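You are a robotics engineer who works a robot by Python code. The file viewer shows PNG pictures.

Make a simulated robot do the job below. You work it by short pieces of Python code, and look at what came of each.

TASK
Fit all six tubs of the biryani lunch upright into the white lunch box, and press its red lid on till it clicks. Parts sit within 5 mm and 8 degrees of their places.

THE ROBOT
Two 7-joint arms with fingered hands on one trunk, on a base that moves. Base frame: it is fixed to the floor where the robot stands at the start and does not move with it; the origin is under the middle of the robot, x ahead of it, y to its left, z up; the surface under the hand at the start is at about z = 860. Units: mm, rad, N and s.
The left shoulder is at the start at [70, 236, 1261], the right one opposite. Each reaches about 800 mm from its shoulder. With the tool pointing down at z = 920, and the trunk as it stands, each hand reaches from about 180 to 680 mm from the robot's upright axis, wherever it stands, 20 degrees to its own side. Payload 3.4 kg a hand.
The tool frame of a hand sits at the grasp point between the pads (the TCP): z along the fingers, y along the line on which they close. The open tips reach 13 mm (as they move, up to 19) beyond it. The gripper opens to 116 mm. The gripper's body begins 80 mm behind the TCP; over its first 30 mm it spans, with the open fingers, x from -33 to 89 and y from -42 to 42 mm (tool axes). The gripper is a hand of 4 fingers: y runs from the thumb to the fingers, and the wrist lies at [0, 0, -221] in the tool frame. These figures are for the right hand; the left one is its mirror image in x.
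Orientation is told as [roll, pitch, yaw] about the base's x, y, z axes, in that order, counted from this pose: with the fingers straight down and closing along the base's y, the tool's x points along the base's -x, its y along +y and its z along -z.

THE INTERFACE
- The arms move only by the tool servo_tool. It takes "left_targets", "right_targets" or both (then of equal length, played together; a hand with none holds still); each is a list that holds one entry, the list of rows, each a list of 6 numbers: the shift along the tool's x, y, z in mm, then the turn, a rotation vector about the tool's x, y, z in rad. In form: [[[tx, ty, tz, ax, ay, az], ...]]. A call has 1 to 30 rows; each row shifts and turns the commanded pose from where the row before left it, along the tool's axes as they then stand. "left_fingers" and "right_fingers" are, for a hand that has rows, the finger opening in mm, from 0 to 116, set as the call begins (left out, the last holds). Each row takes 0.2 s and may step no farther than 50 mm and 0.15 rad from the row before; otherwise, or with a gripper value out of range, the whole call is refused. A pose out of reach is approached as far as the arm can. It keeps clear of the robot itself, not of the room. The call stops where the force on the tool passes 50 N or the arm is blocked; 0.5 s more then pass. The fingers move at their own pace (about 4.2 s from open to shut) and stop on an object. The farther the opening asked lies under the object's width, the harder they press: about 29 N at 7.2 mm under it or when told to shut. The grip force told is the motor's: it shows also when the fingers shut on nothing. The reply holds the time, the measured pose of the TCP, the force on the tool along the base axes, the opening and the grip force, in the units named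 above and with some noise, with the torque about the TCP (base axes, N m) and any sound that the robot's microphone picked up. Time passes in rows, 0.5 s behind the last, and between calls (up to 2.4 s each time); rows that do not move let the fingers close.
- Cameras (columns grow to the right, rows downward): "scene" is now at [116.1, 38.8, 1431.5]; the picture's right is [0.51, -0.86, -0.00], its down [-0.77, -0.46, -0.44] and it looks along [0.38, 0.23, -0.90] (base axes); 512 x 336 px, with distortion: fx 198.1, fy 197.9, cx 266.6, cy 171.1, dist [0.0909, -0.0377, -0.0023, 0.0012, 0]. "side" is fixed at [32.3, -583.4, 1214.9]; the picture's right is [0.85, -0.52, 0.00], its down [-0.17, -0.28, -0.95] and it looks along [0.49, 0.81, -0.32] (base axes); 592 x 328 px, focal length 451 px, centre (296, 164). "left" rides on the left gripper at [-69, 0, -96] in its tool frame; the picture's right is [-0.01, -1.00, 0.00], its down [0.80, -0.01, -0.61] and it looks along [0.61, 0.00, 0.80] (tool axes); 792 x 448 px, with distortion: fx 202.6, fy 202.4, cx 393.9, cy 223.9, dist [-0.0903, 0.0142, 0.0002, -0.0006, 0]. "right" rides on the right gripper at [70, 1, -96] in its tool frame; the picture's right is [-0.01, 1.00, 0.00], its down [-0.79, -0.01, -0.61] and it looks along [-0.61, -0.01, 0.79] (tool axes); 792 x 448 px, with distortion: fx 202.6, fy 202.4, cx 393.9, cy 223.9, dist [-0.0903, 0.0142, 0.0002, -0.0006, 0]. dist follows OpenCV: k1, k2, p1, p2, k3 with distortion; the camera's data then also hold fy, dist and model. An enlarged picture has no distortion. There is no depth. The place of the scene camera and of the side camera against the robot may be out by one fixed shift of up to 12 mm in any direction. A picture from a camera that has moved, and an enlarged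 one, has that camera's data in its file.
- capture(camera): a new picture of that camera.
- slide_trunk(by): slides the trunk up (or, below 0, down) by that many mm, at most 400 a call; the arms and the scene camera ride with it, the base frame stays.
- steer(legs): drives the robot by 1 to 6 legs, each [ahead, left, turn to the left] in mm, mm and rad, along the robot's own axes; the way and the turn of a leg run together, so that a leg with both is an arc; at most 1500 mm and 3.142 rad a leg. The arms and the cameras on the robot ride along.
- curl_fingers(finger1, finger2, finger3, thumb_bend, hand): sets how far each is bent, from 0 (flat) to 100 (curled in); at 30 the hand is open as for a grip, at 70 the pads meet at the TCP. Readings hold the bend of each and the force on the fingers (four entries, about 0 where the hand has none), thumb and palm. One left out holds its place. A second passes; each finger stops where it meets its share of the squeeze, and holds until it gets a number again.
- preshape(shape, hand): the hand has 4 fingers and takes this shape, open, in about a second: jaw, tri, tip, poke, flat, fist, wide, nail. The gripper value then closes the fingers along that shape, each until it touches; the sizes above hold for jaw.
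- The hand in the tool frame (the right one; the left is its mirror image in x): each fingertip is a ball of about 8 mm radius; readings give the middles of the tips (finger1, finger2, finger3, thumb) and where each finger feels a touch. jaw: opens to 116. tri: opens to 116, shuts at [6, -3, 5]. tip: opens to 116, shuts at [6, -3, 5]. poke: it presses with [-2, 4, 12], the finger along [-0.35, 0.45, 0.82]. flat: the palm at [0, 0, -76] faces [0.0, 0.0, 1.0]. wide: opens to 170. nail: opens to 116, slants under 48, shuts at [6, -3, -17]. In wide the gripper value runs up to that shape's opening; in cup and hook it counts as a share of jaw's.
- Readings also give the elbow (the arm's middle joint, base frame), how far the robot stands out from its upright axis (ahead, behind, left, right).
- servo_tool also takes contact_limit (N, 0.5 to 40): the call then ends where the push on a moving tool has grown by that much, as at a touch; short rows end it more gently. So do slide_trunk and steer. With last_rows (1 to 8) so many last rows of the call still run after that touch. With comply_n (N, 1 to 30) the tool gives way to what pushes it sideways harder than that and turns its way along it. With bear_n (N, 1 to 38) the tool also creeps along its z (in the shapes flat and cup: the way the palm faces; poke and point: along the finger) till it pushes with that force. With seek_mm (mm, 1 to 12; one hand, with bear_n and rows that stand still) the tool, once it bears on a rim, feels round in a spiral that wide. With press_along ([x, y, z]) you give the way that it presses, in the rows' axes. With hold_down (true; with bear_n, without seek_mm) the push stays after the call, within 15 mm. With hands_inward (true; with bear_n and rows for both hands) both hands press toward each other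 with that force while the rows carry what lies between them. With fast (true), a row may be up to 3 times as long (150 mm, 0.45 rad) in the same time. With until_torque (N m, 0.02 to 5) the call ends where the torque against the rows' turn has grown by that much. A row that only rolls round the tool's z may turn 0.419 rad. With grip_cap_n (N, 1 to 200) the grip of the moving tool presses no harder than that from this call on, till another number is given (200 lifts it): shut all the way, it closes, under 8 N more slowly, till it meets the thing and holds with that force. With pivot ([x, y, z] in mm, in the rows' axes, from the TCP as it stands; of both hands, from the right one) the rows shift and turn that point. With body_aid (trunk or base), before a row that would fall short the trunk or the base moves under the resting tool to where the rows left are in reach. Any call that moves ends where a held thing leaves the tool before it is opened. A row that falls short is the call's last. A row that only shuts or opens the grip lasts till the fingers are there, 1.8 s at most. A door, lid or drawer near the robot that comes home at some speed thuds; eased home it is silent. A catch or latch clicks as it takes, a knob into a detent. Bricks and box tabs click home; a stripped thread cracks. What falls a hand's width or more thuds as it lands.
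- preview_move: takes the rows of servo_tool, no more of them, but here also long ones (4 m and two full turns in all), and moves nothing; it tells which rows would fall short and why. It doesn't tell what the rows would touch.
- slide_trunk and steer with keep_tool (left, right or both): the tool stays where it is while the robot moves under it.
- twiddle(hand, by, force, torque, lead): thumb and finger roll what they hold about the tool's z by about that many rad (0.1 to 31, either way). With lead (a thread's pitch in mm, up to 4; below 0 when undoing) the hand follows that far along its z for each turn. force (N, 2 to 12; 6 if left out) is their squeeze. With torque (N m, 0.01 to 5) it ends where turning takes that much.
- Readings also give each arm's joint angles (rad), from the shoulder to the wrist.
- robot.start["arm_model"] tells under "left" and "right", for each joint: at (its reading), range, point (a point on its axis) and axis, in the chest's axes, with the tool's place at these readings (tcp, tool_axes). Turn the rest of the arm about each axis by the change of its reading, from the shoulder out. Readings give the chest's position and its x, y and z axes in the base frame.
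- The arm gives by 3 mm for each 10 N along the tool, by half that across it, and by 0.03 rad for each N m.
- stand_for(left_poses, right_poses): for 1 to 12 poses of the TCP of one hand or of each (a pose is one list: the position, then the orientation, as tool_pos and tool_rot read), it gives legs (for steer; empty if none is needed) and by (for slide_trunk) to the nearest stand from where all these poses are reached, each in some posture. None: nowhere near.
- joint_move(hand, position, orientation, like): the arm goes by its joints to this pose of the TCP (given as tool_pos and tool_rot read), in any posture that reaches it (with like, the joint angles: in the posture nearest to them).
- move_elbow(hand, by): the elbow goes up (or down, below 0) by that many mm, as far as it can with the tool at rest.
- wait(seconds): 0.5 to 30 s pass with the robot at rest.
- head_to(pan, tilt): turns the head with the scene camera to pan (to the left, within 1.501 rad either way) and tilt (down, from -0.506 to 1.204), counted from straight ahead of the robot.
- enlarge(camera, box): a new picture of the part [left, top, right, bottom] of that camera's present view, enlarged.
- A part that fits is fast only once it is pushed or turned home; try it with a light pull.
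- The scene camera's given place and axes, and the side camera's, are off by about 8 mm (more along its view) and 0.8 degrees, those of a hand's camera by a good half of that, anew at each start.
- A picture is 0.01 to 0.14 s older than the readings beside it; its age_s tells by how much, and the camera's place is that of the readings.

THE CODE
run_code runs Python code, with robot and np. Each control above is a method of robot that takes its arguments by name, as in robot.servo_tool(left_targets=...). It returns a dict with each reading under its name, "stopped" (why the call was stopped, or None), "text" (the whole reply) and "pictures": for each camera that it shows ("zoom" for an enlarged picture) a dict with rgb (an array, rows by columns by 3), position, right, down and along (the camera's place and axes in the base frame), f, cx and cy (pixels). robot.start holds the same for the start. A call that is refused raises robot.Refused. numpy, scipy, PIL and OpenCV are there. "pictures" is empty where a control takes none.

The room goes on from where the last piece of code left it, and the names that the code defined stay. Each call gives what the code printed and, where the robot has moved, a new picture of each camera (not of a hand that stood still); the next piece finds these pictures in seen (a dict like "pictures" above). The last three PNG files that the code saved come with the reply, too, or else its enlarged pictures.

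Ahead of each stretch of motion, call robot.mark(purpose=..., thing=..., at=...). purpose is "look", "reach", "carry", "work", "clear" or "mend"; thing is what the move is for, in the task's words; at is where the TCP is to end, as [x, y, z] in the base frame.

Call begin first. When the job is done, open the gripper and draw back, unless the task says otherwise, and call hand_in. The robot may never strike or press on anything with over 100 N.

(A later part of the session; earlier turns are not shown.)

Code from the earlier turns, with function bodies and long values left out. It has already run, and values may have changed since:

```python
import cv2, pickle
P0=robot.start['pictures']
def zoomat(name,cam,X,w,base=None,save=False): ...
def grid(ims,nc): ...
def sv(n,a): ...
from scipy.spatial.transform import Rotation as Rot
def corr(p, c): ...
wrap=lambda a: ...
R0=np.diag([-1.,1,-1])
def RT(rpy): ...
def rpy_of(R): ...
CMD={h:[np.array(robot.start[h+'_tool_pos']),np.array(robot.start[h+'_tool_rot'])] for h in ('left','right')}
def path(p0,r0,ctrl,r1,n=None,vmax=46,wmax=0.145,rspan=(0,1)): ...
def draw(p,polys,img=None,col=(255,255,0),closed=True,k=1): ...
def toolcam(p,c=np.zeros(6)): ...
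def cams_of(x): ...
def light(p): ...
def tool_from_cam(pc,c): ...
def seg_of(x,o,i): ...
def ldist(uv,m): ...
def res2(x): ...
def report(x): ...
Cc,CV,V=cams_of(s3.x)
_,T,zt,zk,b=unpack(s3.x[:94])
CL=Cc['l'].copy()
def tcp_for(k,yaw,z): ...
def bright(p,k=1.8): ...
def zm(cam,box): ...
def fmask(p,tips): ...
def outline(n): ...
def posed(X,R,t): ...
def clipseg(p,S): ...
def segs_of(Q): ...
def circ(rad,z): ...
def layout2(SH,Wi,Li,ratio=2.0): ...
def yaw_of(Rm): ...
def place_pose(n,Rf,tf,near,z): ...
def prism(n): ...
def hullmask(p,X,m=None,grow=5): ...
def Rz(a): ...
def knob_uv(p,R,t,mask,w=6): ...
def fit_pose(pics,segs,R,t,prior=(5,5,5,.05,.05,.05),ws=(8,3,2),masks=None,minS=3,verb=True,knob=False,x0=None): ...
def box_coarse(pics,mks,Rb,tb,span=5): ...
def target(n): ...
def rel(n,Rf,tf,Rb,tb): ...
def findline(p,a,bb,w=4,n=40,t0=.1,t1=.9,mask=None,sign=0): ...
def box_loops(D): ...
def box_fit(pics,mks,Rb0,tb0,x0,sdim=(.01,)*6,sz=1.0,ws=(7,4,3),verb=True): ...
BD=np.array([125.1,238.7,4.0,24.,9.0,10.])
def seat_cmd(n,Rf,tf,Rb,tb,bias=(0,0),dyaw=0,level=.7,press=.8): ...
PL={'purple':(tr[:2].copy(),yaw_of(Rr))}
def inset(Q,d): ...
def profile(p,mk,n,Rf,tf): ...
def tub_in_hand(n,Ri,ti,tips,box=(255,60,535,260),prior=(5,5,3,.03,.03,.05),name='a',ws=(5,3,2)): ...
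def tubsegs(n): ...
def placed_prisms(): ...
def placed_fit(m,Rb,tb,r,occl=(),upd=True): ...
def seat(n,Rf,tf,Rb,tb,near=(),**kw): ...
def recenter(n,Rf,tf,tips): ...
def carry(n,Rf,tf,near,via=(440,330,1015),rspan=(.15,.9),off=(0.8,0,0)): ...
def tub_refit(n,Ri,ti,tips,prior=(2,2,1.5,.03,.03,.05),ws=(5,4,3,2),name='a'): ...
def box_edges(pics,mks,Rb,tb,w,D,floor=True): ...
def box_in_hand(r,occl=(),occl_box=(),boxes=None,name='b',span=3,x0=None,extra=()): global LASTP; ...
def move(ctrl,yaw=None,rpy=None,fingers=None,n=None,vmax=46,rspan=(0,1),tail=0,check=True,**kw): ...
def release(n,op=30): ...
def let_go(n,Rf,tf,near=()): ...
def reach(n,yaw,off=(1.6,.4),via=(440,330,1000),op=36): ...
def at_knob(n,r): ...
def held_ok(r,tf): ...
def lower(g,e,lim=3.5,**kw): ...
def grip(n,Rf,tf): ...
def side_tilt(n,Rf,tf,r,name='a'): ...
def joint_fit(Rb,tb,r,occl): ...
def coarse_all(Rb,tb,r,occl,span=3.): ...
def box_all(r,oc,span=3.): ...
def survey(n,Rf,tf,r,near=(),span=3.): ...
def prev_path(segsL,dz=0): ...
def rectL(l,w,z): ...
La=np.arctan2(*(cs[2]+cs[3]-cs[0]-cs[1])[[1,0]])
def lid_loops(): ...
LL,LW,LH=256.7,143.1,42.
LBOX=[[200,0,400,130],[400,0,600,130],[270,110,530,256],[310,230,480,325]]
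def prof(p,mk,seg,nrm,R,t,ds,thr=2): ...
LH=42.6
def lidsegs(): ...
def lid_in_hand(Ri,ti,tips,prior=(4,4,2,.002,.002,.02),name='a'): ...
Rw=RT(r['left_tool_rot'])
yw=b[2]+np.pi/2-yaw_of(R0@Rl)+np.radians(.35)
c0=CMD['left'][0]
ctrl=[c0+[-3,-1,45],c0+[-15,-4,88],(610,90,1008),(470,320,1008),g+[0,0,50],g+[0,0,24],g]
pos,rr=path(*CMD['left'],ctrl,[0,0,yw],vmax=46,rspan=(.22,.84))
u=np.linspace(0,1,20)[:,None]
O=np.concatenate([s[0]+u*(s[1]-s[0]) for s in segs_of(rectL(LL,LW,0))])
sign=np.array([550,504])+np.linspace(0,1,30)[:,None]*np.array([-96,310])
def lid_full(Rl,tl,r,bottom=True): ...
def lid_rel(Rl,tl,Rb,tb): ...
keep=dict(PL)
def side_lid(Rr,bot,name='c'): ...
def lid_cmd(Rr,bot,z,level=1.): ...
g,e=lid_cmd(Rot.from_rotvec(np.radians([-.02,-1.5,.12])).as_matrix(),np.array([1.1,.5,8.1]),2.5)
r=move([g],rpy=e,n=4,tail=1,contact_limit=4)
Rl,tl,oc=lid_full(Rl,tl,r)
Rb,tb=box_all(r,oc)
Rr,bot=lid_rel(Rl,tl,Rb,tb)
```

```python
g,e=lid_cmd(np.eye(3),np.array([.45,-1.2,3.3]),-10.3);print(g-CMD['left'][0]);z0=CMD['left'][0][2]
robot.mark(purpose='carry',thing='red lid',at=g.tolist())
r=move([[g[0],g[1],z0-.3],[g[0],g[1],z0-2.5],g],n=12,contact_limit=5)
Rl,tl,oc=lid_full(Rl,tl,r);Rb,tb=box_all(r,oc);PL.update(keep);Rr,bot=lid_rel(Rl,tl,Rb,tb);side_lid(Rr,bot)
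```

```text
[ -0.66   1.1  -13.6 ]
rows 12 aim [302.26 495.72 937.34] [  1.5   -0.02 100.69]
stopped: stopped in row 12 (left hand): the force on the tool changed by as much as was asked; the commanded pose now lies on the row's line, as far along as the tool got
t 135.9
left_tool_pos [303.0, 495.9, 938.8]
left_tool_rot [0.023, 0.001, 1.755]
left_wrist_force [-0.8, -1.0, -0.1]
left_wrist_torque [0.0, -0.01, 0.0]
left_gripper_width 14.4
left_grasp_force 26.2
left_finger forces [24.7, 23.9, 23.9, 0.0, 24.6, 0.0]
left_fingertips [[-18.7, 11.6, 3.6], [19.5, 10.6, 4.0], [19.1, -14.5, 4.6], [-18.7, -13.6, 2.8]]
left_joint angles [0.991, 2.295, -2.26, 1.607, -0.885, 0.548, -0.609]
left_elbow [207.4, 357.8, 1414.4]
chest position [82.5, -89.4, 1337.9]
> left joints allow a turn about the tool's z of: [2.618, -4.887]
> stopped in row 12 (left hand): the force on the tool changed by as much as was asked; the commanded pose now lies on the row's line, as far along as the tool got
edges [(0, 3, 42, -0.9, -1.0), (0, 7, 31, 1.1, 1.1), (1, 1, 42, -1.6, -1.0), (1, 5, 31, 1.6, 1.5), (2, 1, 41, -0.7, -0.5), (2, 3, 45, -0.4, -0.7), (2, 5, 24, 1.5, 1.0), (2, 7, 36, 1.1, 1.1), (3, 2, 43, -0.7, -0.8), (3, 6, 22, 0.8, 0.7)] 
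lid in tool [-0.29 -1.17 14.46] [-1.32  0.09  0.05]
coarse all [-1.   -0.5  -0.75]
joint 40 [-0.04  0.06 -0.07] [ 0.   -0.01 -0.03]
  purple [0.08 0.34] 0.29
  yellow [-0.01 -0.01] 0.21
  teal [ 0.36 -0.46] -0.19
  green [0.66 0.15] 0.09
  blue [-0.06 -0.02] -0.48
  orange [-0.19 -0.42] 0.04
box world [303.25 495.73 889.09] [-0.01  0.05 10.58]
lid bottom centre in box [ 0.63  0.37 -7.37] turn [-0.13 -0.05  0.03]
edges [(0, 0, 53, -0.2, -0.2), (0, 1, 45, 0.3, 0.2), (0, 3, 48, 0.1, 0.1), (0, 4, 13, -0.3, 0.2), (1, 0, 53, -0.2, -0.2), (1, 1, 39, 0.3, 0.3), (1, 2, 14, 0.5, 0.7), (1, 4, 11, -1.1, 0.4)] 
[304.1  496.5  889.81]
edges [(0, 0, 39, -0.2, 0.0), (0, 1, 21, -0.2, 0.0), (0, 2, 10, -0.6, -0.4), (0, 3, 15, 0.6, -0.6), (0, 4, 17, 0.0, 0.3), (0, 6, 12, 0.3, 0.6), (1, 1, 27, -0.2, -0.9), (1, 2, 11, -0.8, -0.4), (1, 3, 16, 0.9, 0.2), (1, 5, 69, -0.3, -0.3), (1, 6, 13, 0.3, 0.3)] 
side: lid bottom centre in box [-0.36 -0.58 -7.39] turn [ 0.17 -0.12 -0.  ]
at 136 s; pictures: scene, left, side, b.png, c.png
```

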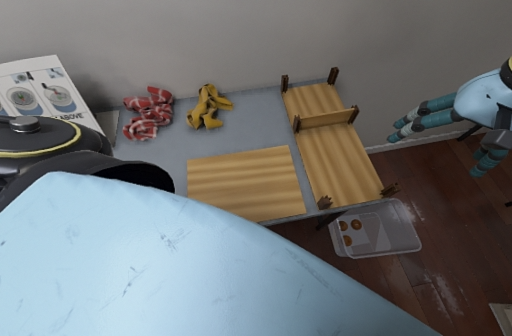

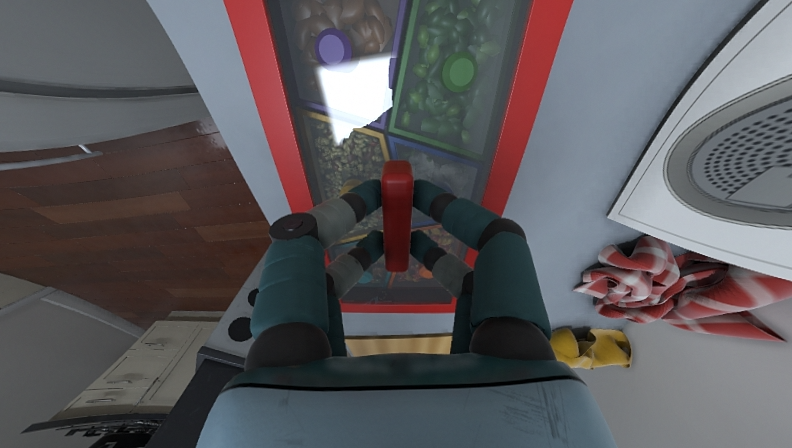

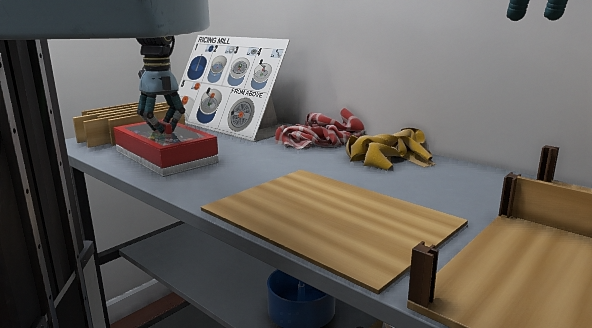

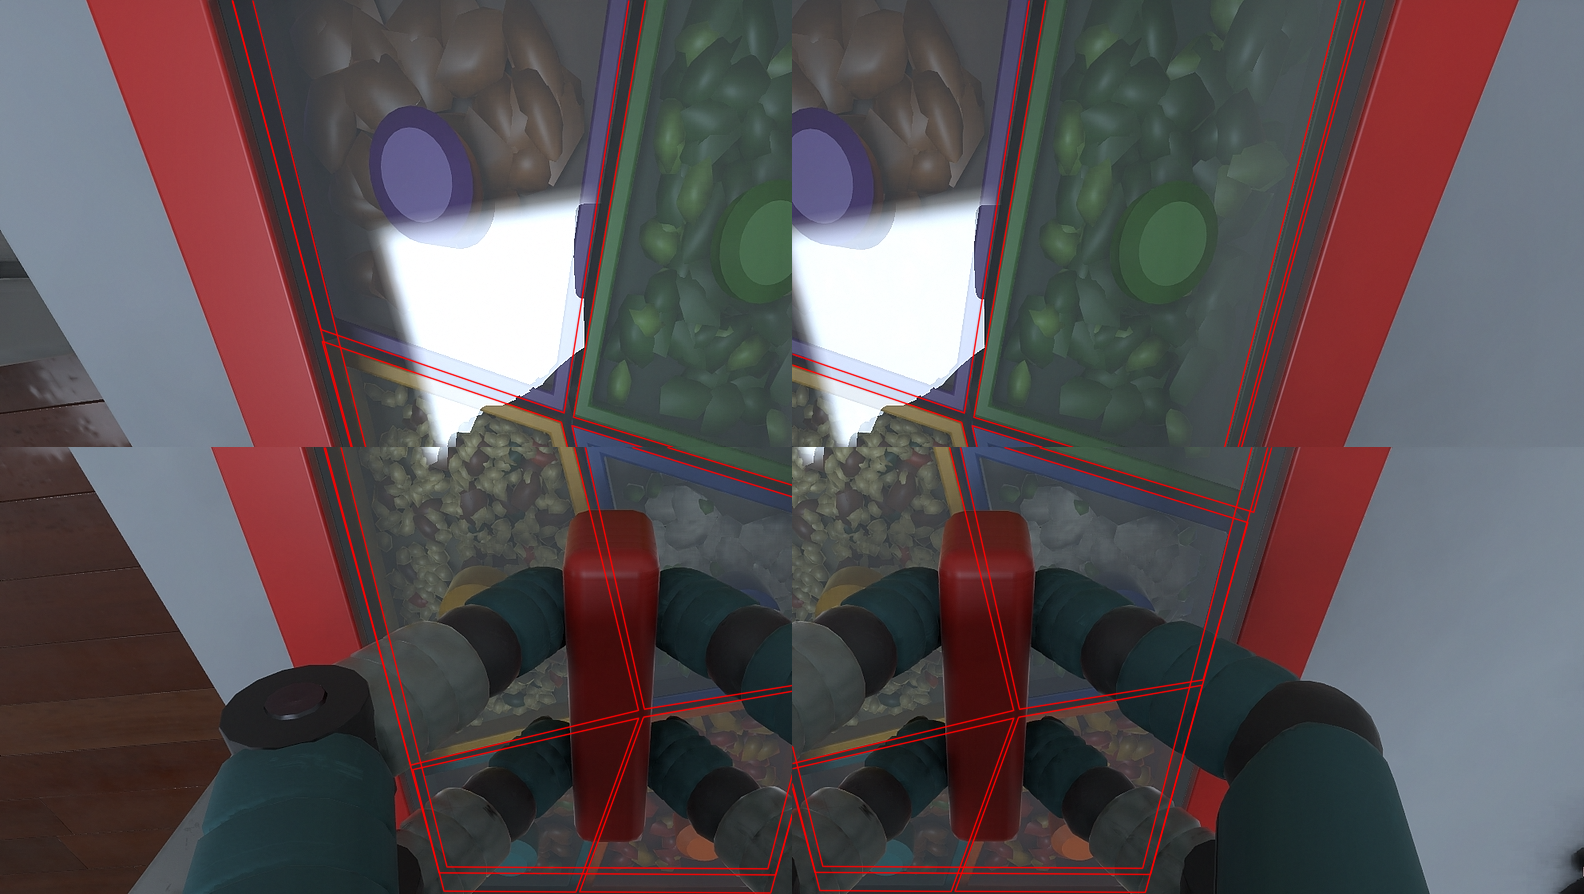

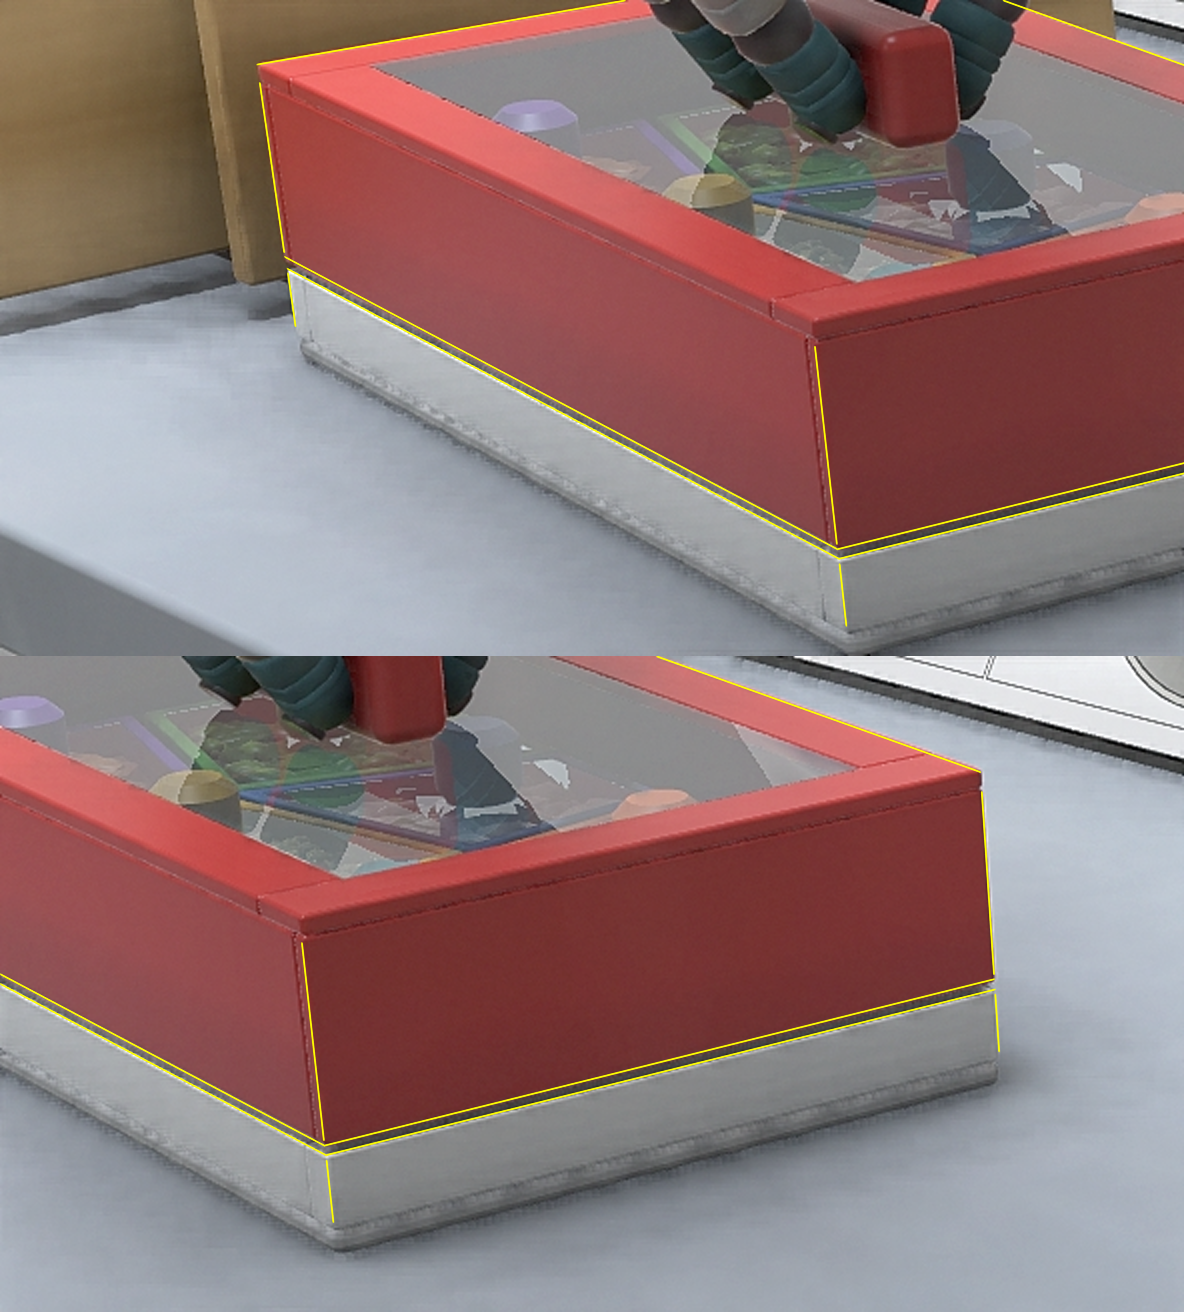

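```python
zc=CMD['left'][0].copy();g=zc-[0,0,12]
robot.mark(purpose='work',thing='red lid',at=(zc-[0,0,3]).tolist())
r=move([g],n=10,contact_limit=30)
Rl,tl,oc=lid_full(Rl,tl,r);Rb,tb=box_all(r,oc);PL.update(keep);Rr,bot=lid_rel(Rl,tl,Rb,tb)
sv('c',grid([cv2.resize(bright(zoomat('tmp','side',X,99),1.3)['rgb'],None,fx=2,fy=2) for X in ([255,490,900],[330,400,900])],1))
```

```text
rows 10 aim [302.26 495.72 926.8 ] [  1.5   -0.02 100.69]
stopped: None
t 138.2
left_tool_pos [303.5, 494.9, 936.7]
left_tool_rot [0.017, -0.005, 1.756]
left_wrist_force [1.8, 3.7, 24.7]
left_wrist_torque [-0.03, -0.02, 0.01]
left_gripper_width 15.4
left_grasp_force 26.2
left_finger forces [28.0, 27.4, 28.5, 0.0, 29.0, 0.0]
left_fingertips [[-18.5, 10.8, 3.6], [19.5, 10.6, 4.0], [18.9, -13.8, 2.8], [-18.7, -13.6, 2.8]]
left_joint angles [1.007, 2.283, -2.278, 1.592, -0.881, 0.541, -0.614]
left_elbow [205.6, 356.9, 1410.5]
chest position [81.1, -90.7, 1337.9]
> left joints allow a turn about the tool's z of: [2.618, -4.887]
> heard: snap
edges [(0, 7, 31, -0.0, 0.3), (1, 1, 42, -1.8, -0.8), (1, 5, 31, 0.3, 0.5), (1, 9, 7, 2.1, 1.1), (2, 1, 41, -0.8, -0.3), (2, 5, 25, 0.5, 0.5), (2, 7, 35, -0.3, -0.3), (2, 11, 7, 0.5, 0.4)] 
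lid in tool [-0.29 -0.98 14.09] [-1.72  0.21  0.14]
coarse all [-0.5   0.    0.75]
joint 40 [0.03 0.   0.04] [-0.01 -0.02  0.01]
  purple [0.22 0.22] 0.37
  yellow [-0.06  0.01] 0.23
  teal [ 0.37 -0.5 ] -0.19
  green [0.56 0.19] -0.01
  blue [-0.08 -0.02] -0.49
  orange [-0.19 -0.42] 0.04
box world [304.08 495.26 889.  ] [ 0.03 -0.02 10.56]
lid bottom centre in box [ 0.66  0.17 -9.  ] turn [ 0.04 -0.73  0.19]
at 138 s; pictures: scene, right, side, b.png, c.png
```

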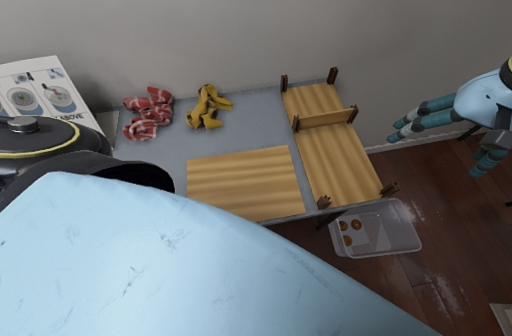

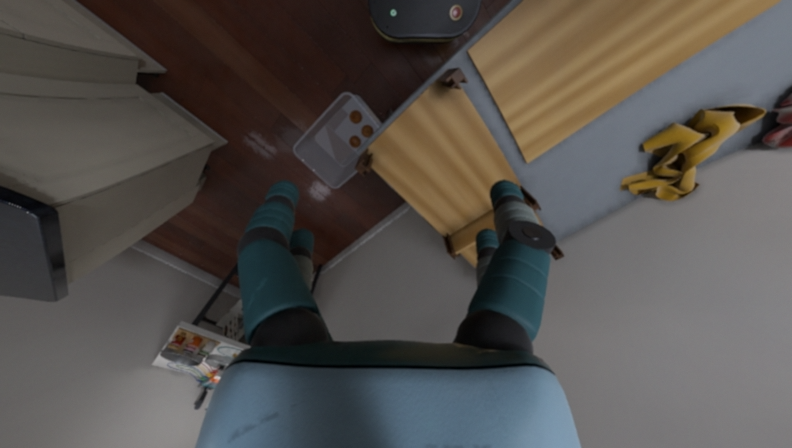

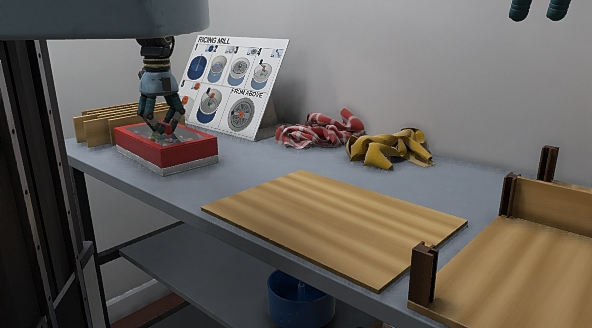

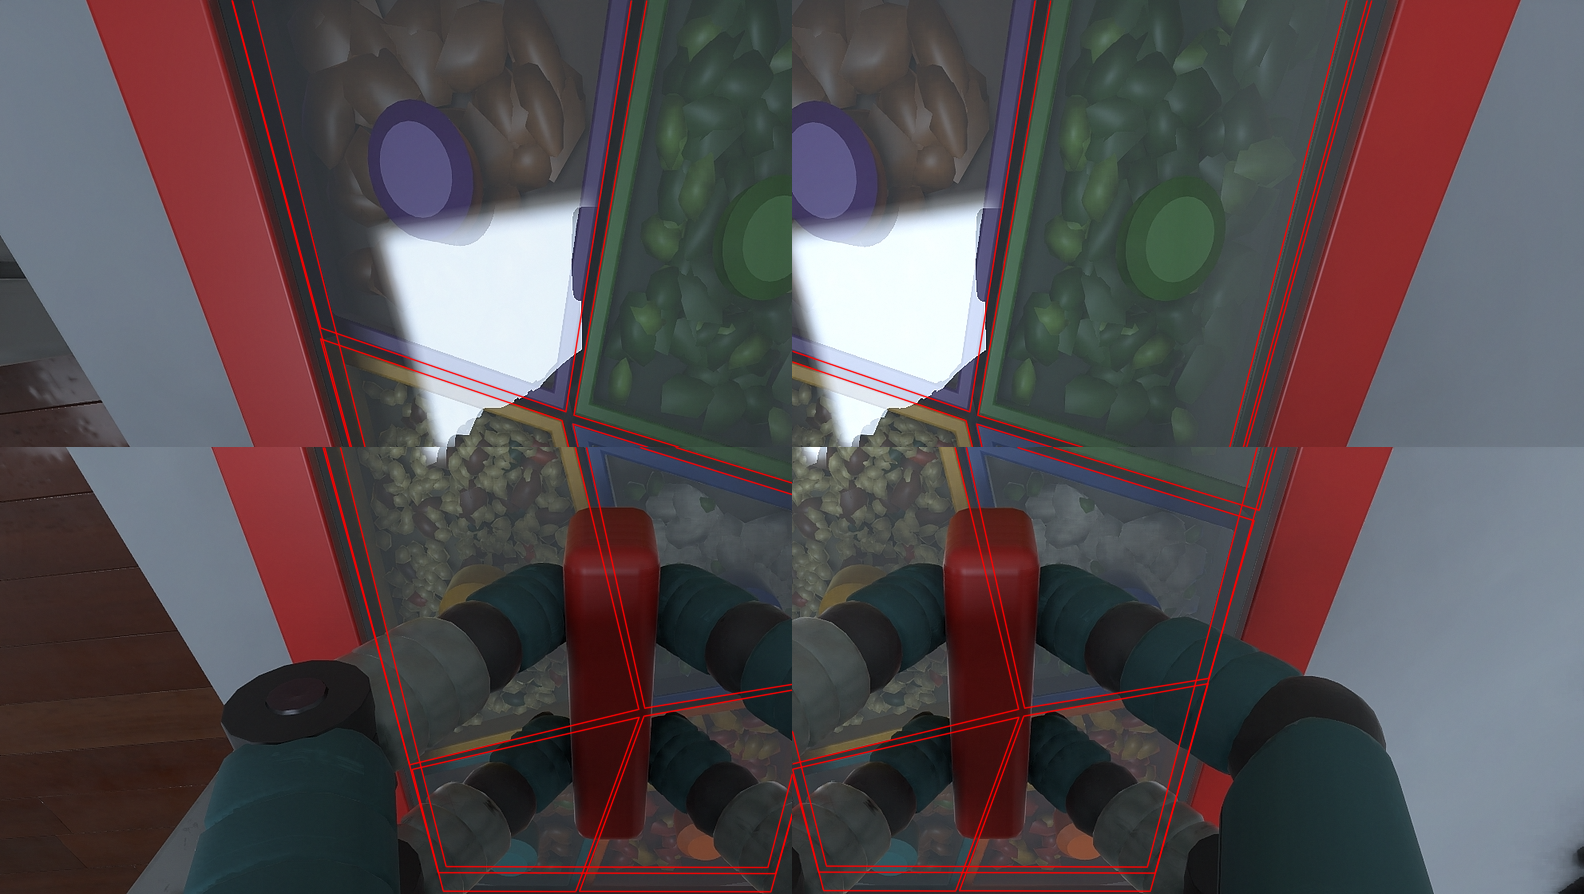

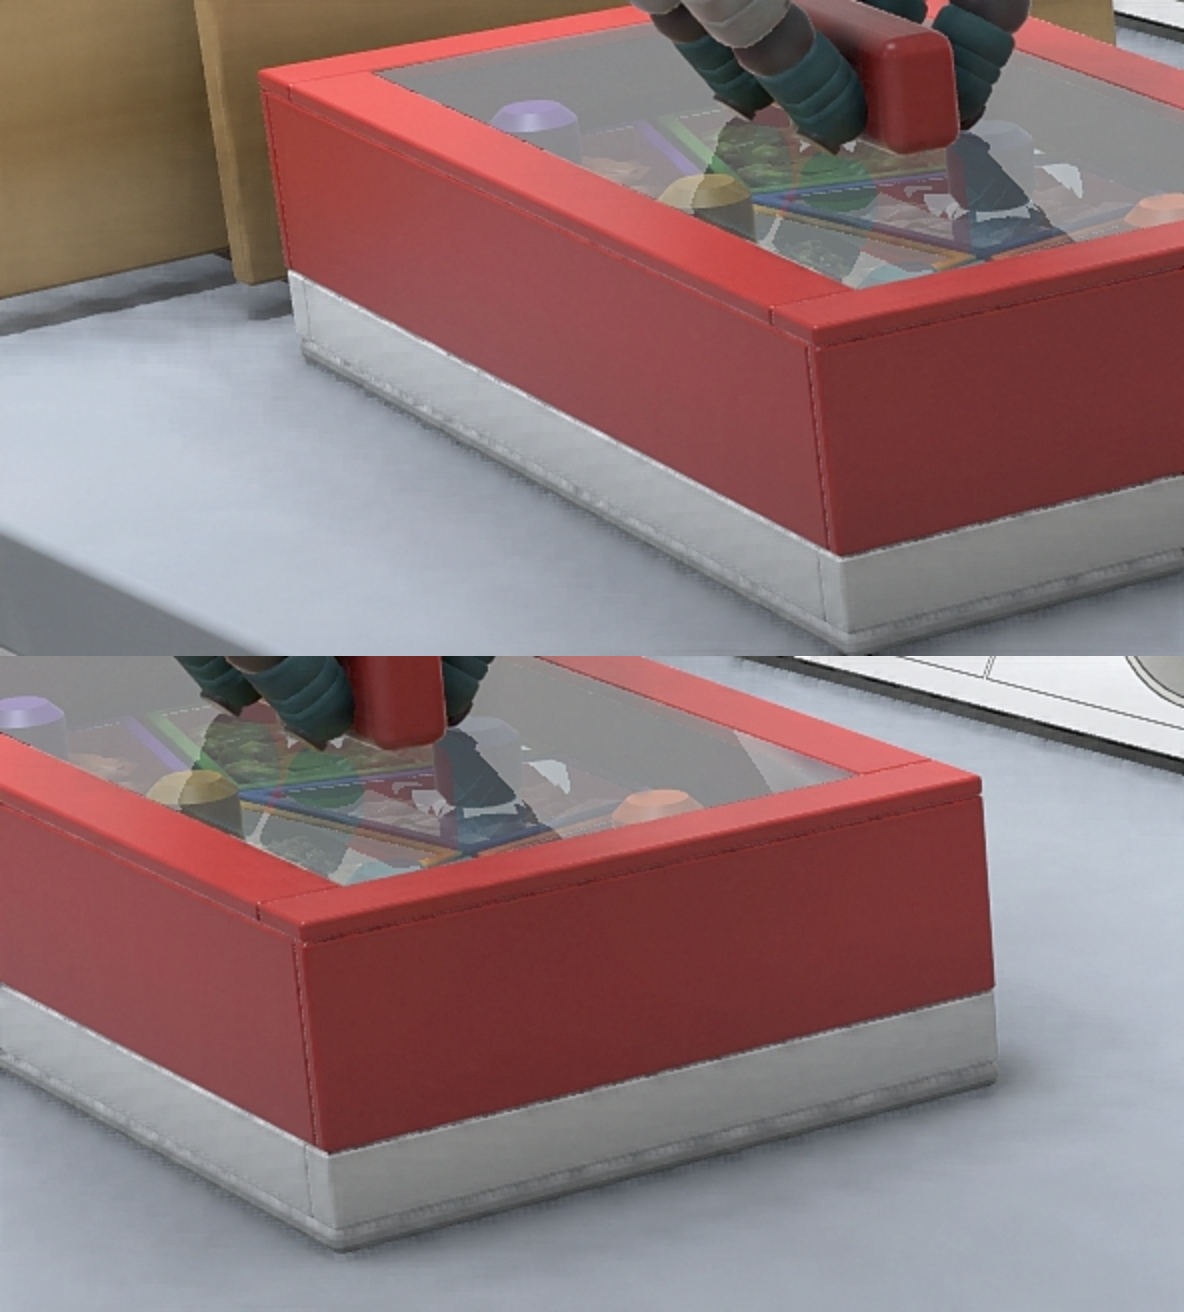

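```python
g=np.r_[CMD['left'][0][:2],938.3]
robot.mark(purpose='work',thing='red lid',at=g.tolist())
r=move([g],n=6,tail=3)
sv('c',grid([cv2.resize(bright(zoomat('tmp','side',X,99),1.3)['rgb'],None,fx=2,fy=2) for X in ([255,490,900],[330,400,900])],1))
```

```text
rows 9 aim [302.26 495.72 938.3 ] [  1.5   -0.02 100.69]
stopped: None
t 140.0
left_tool_pos [301.9, 493.8, 938.7]
left_tool_rot [0.023, -0.002, 1.757]
left_wrist_force [1.0, -1.6, -4.0]
left_wrist_torque [0.0, 0.0, -0.01]
left_gripper_width 15.3
left_grasp_force 25.5
left_finger forces [25.9, 25.2, 25.8, 0.0, 26.6, 0.1]
left_fingertips [[-19.7, 12.3, 4.3], [19.5, 10.6, 4.0], [19.5, -14.6, 3.9], [-18.7, -13.6, 2.8]]
left_joint angles [0.99, 2.293, -2.265, 1.609, -0.881, 0.541, -0.613]
left_elbow [205.6, 356.4, 1417.1]
chest position [82.9, -87.5, 1338.0]
> left joints allow a turn about the tool's z of: [2.618, -4.887]
at 140 s; pictures: scene, right, side, c.png
```

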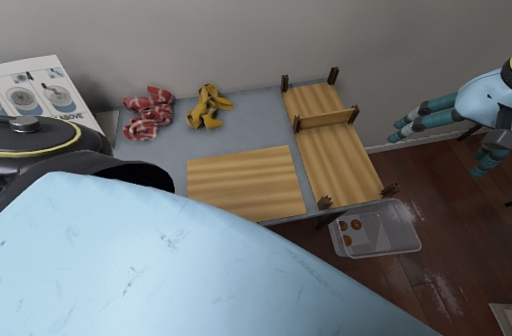

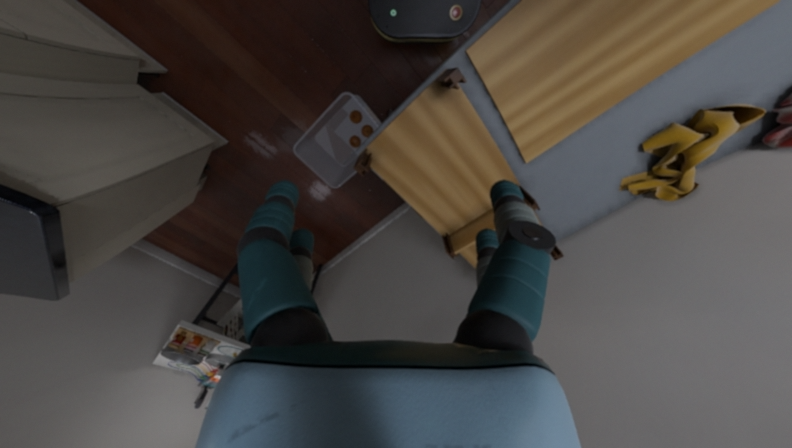

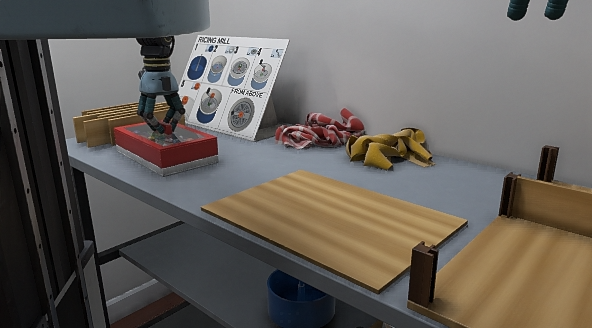

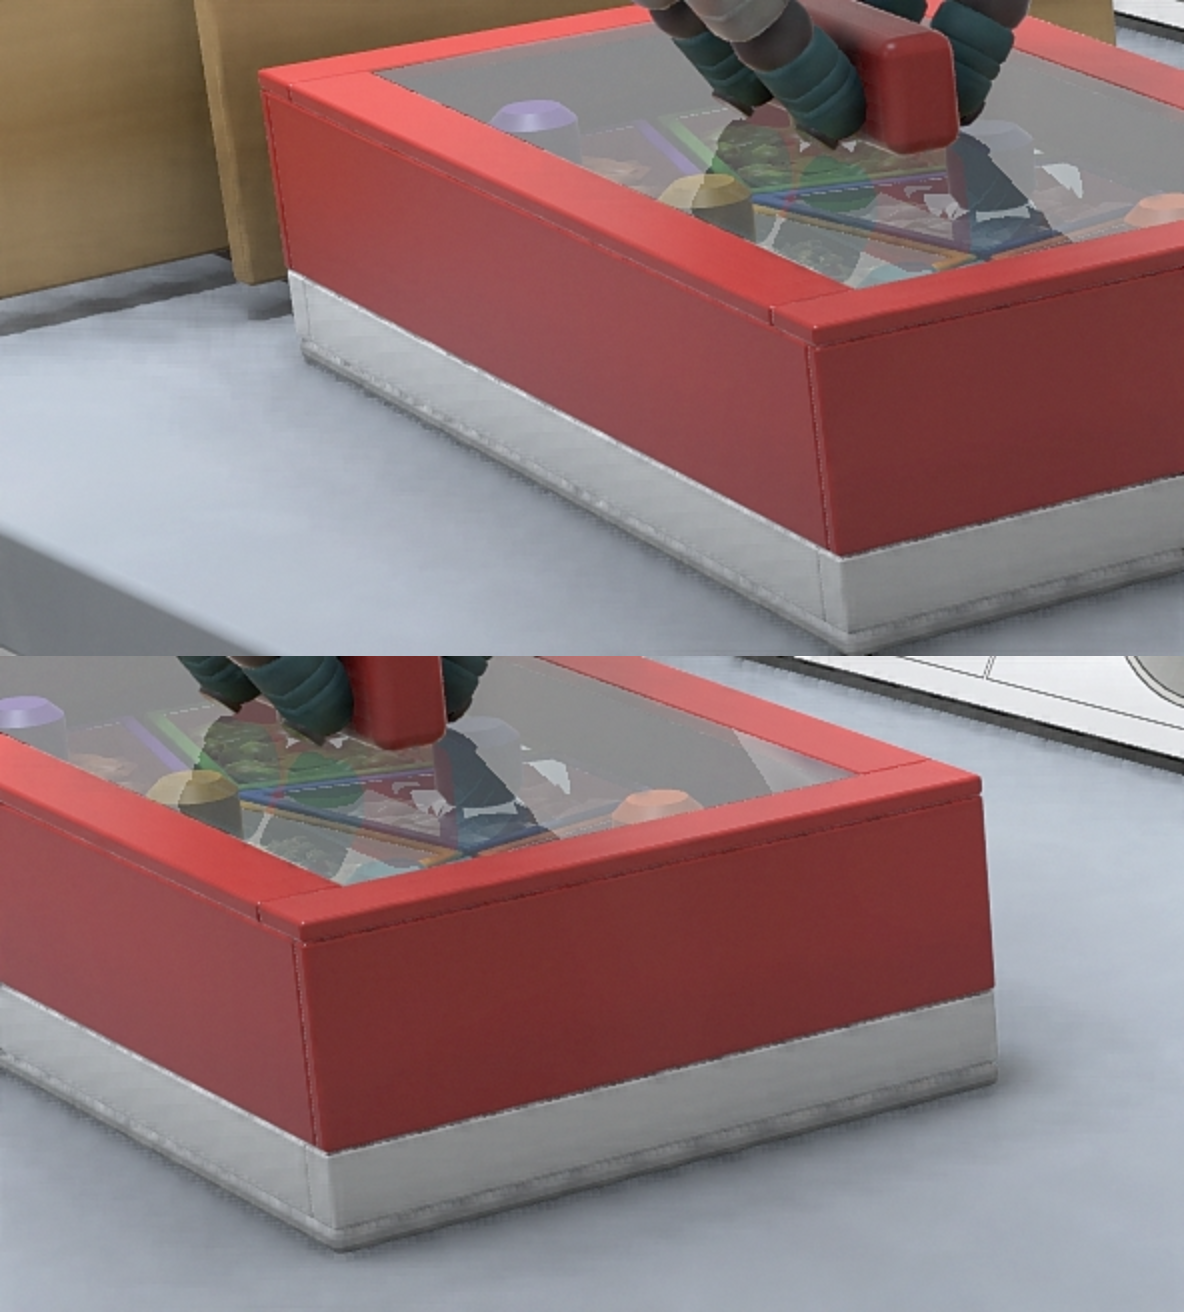

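```python
c0=CMD['left'][0];g=np.array([430,370,1060.])
robot.mark(purpose='clear',thing='red lid',at=g.tolist())
r=robot.servo_tool(left_targets=[[[0.]*6]],left_fingers=34);print(r['left_gripper_width'],r['left_finger forces'],[l for l in r['text'].split('\n') if 'heard' in l])
assert r['left_gripper_width']>24
r=move([c0+[0,0,30],c0+[0,0,70],g],yaw=90,rspan=(.3,1),fingers=90)
sv('c',cv2.resize(bright(zoomat('tmp','side',[303,480,900],130),1.3)['rgb'],None,fx=2,fy=2))
p0=P0['side']['rgb'];p1=robot.capture(camera='side')['pictures']['side']['rgb'];sv('a',grid([p0,p1],2))
```

```text
34.8 [0.1, 0.1, 0.0, 0.0, 0.0, 0.0] []
rows 8 aim [ 430.  370. 1060.] [ 0.  0. 90.]
stopped: None
t 143.2
left_tool_pos [429.1, 368.7, 1061.1]
left_tool_rot [0.003, 0.002, 1.569]
left_wrist_force [0.4, -0.1, -0.2]
left_wrist_torque [-0.01, 0.02, 0.02]
left_gripper_width 89.7
left_grasp_force 0.0
left_finger forces [0.1, 0.0, 0.1, 0.1, 0.1, 0.0]
left_fingertips [[-18.6, 52.5, 5.6], [19.8, 54.4, 5.3], [18.8, -53.1, 3.6], [-18.1, -53.0, 4.8]]
left_joint angles [0.49, 2.492, -1.517, 2.117, -0.977, 0.648, -0.211]
left_elbow [240.7, 303.8, 1516.1]
chest position [83.9, -88.5, 1339.0]
> left joints allow a turn about the tool's z of: [2.967, -4.189]
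at 143 s; pictures: scene, left, side, c.png, a.png
```

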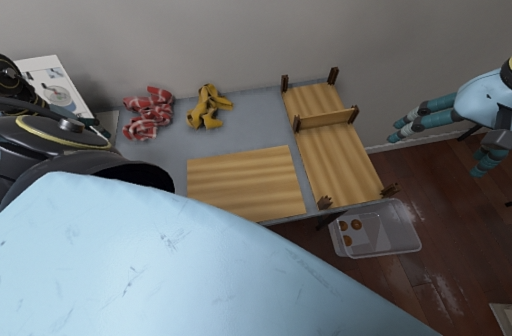

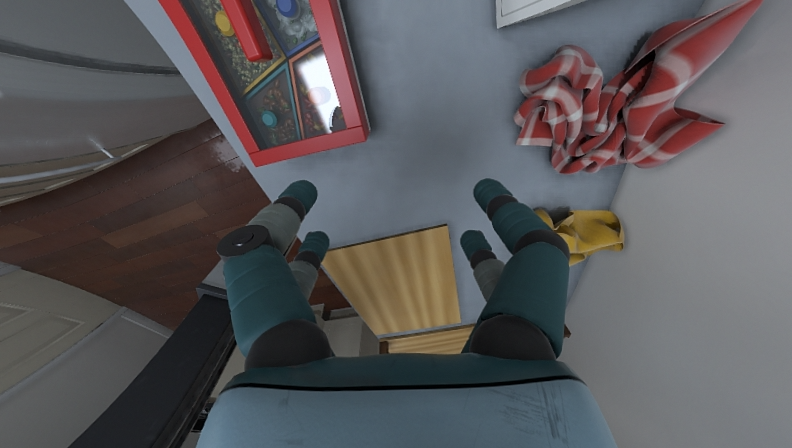

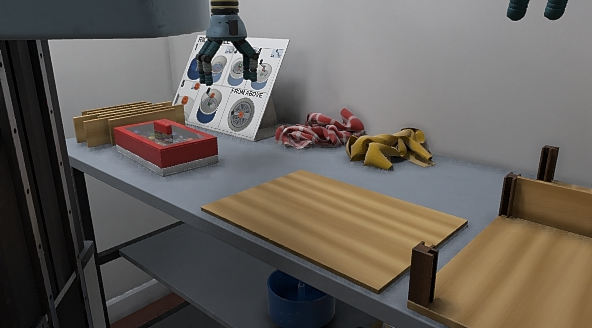

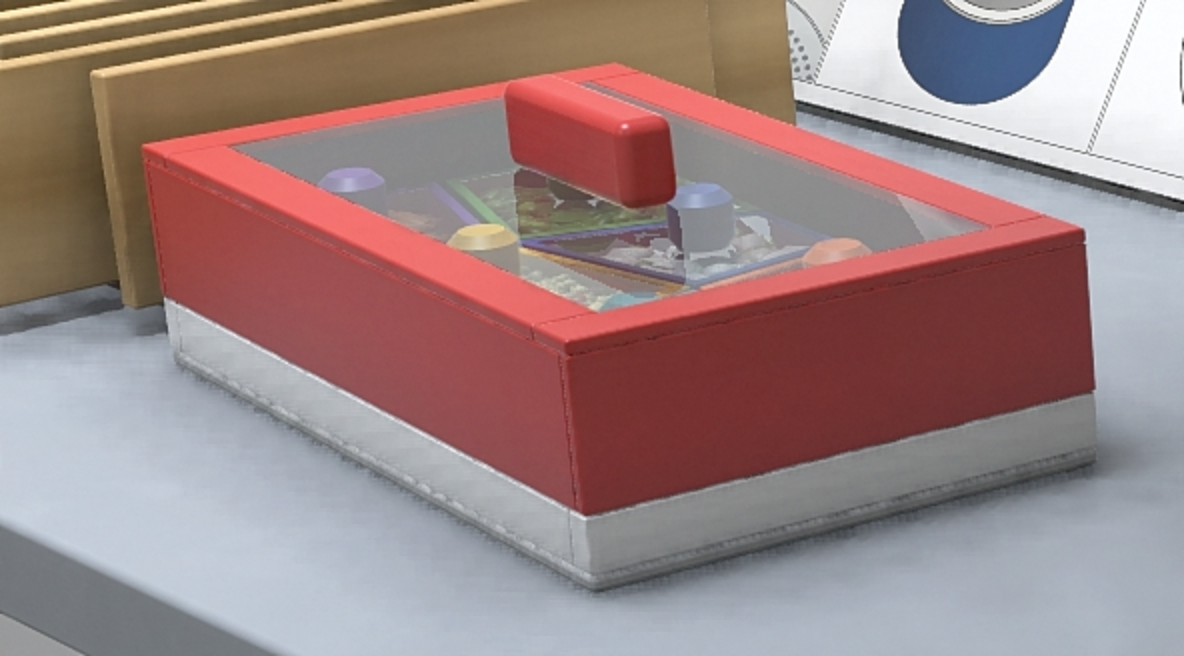

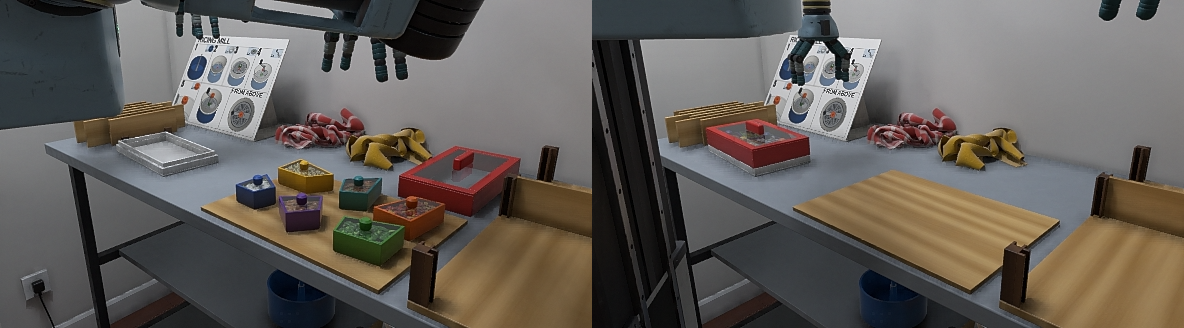

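Request:
hand_in()

```text
Handed in.
```

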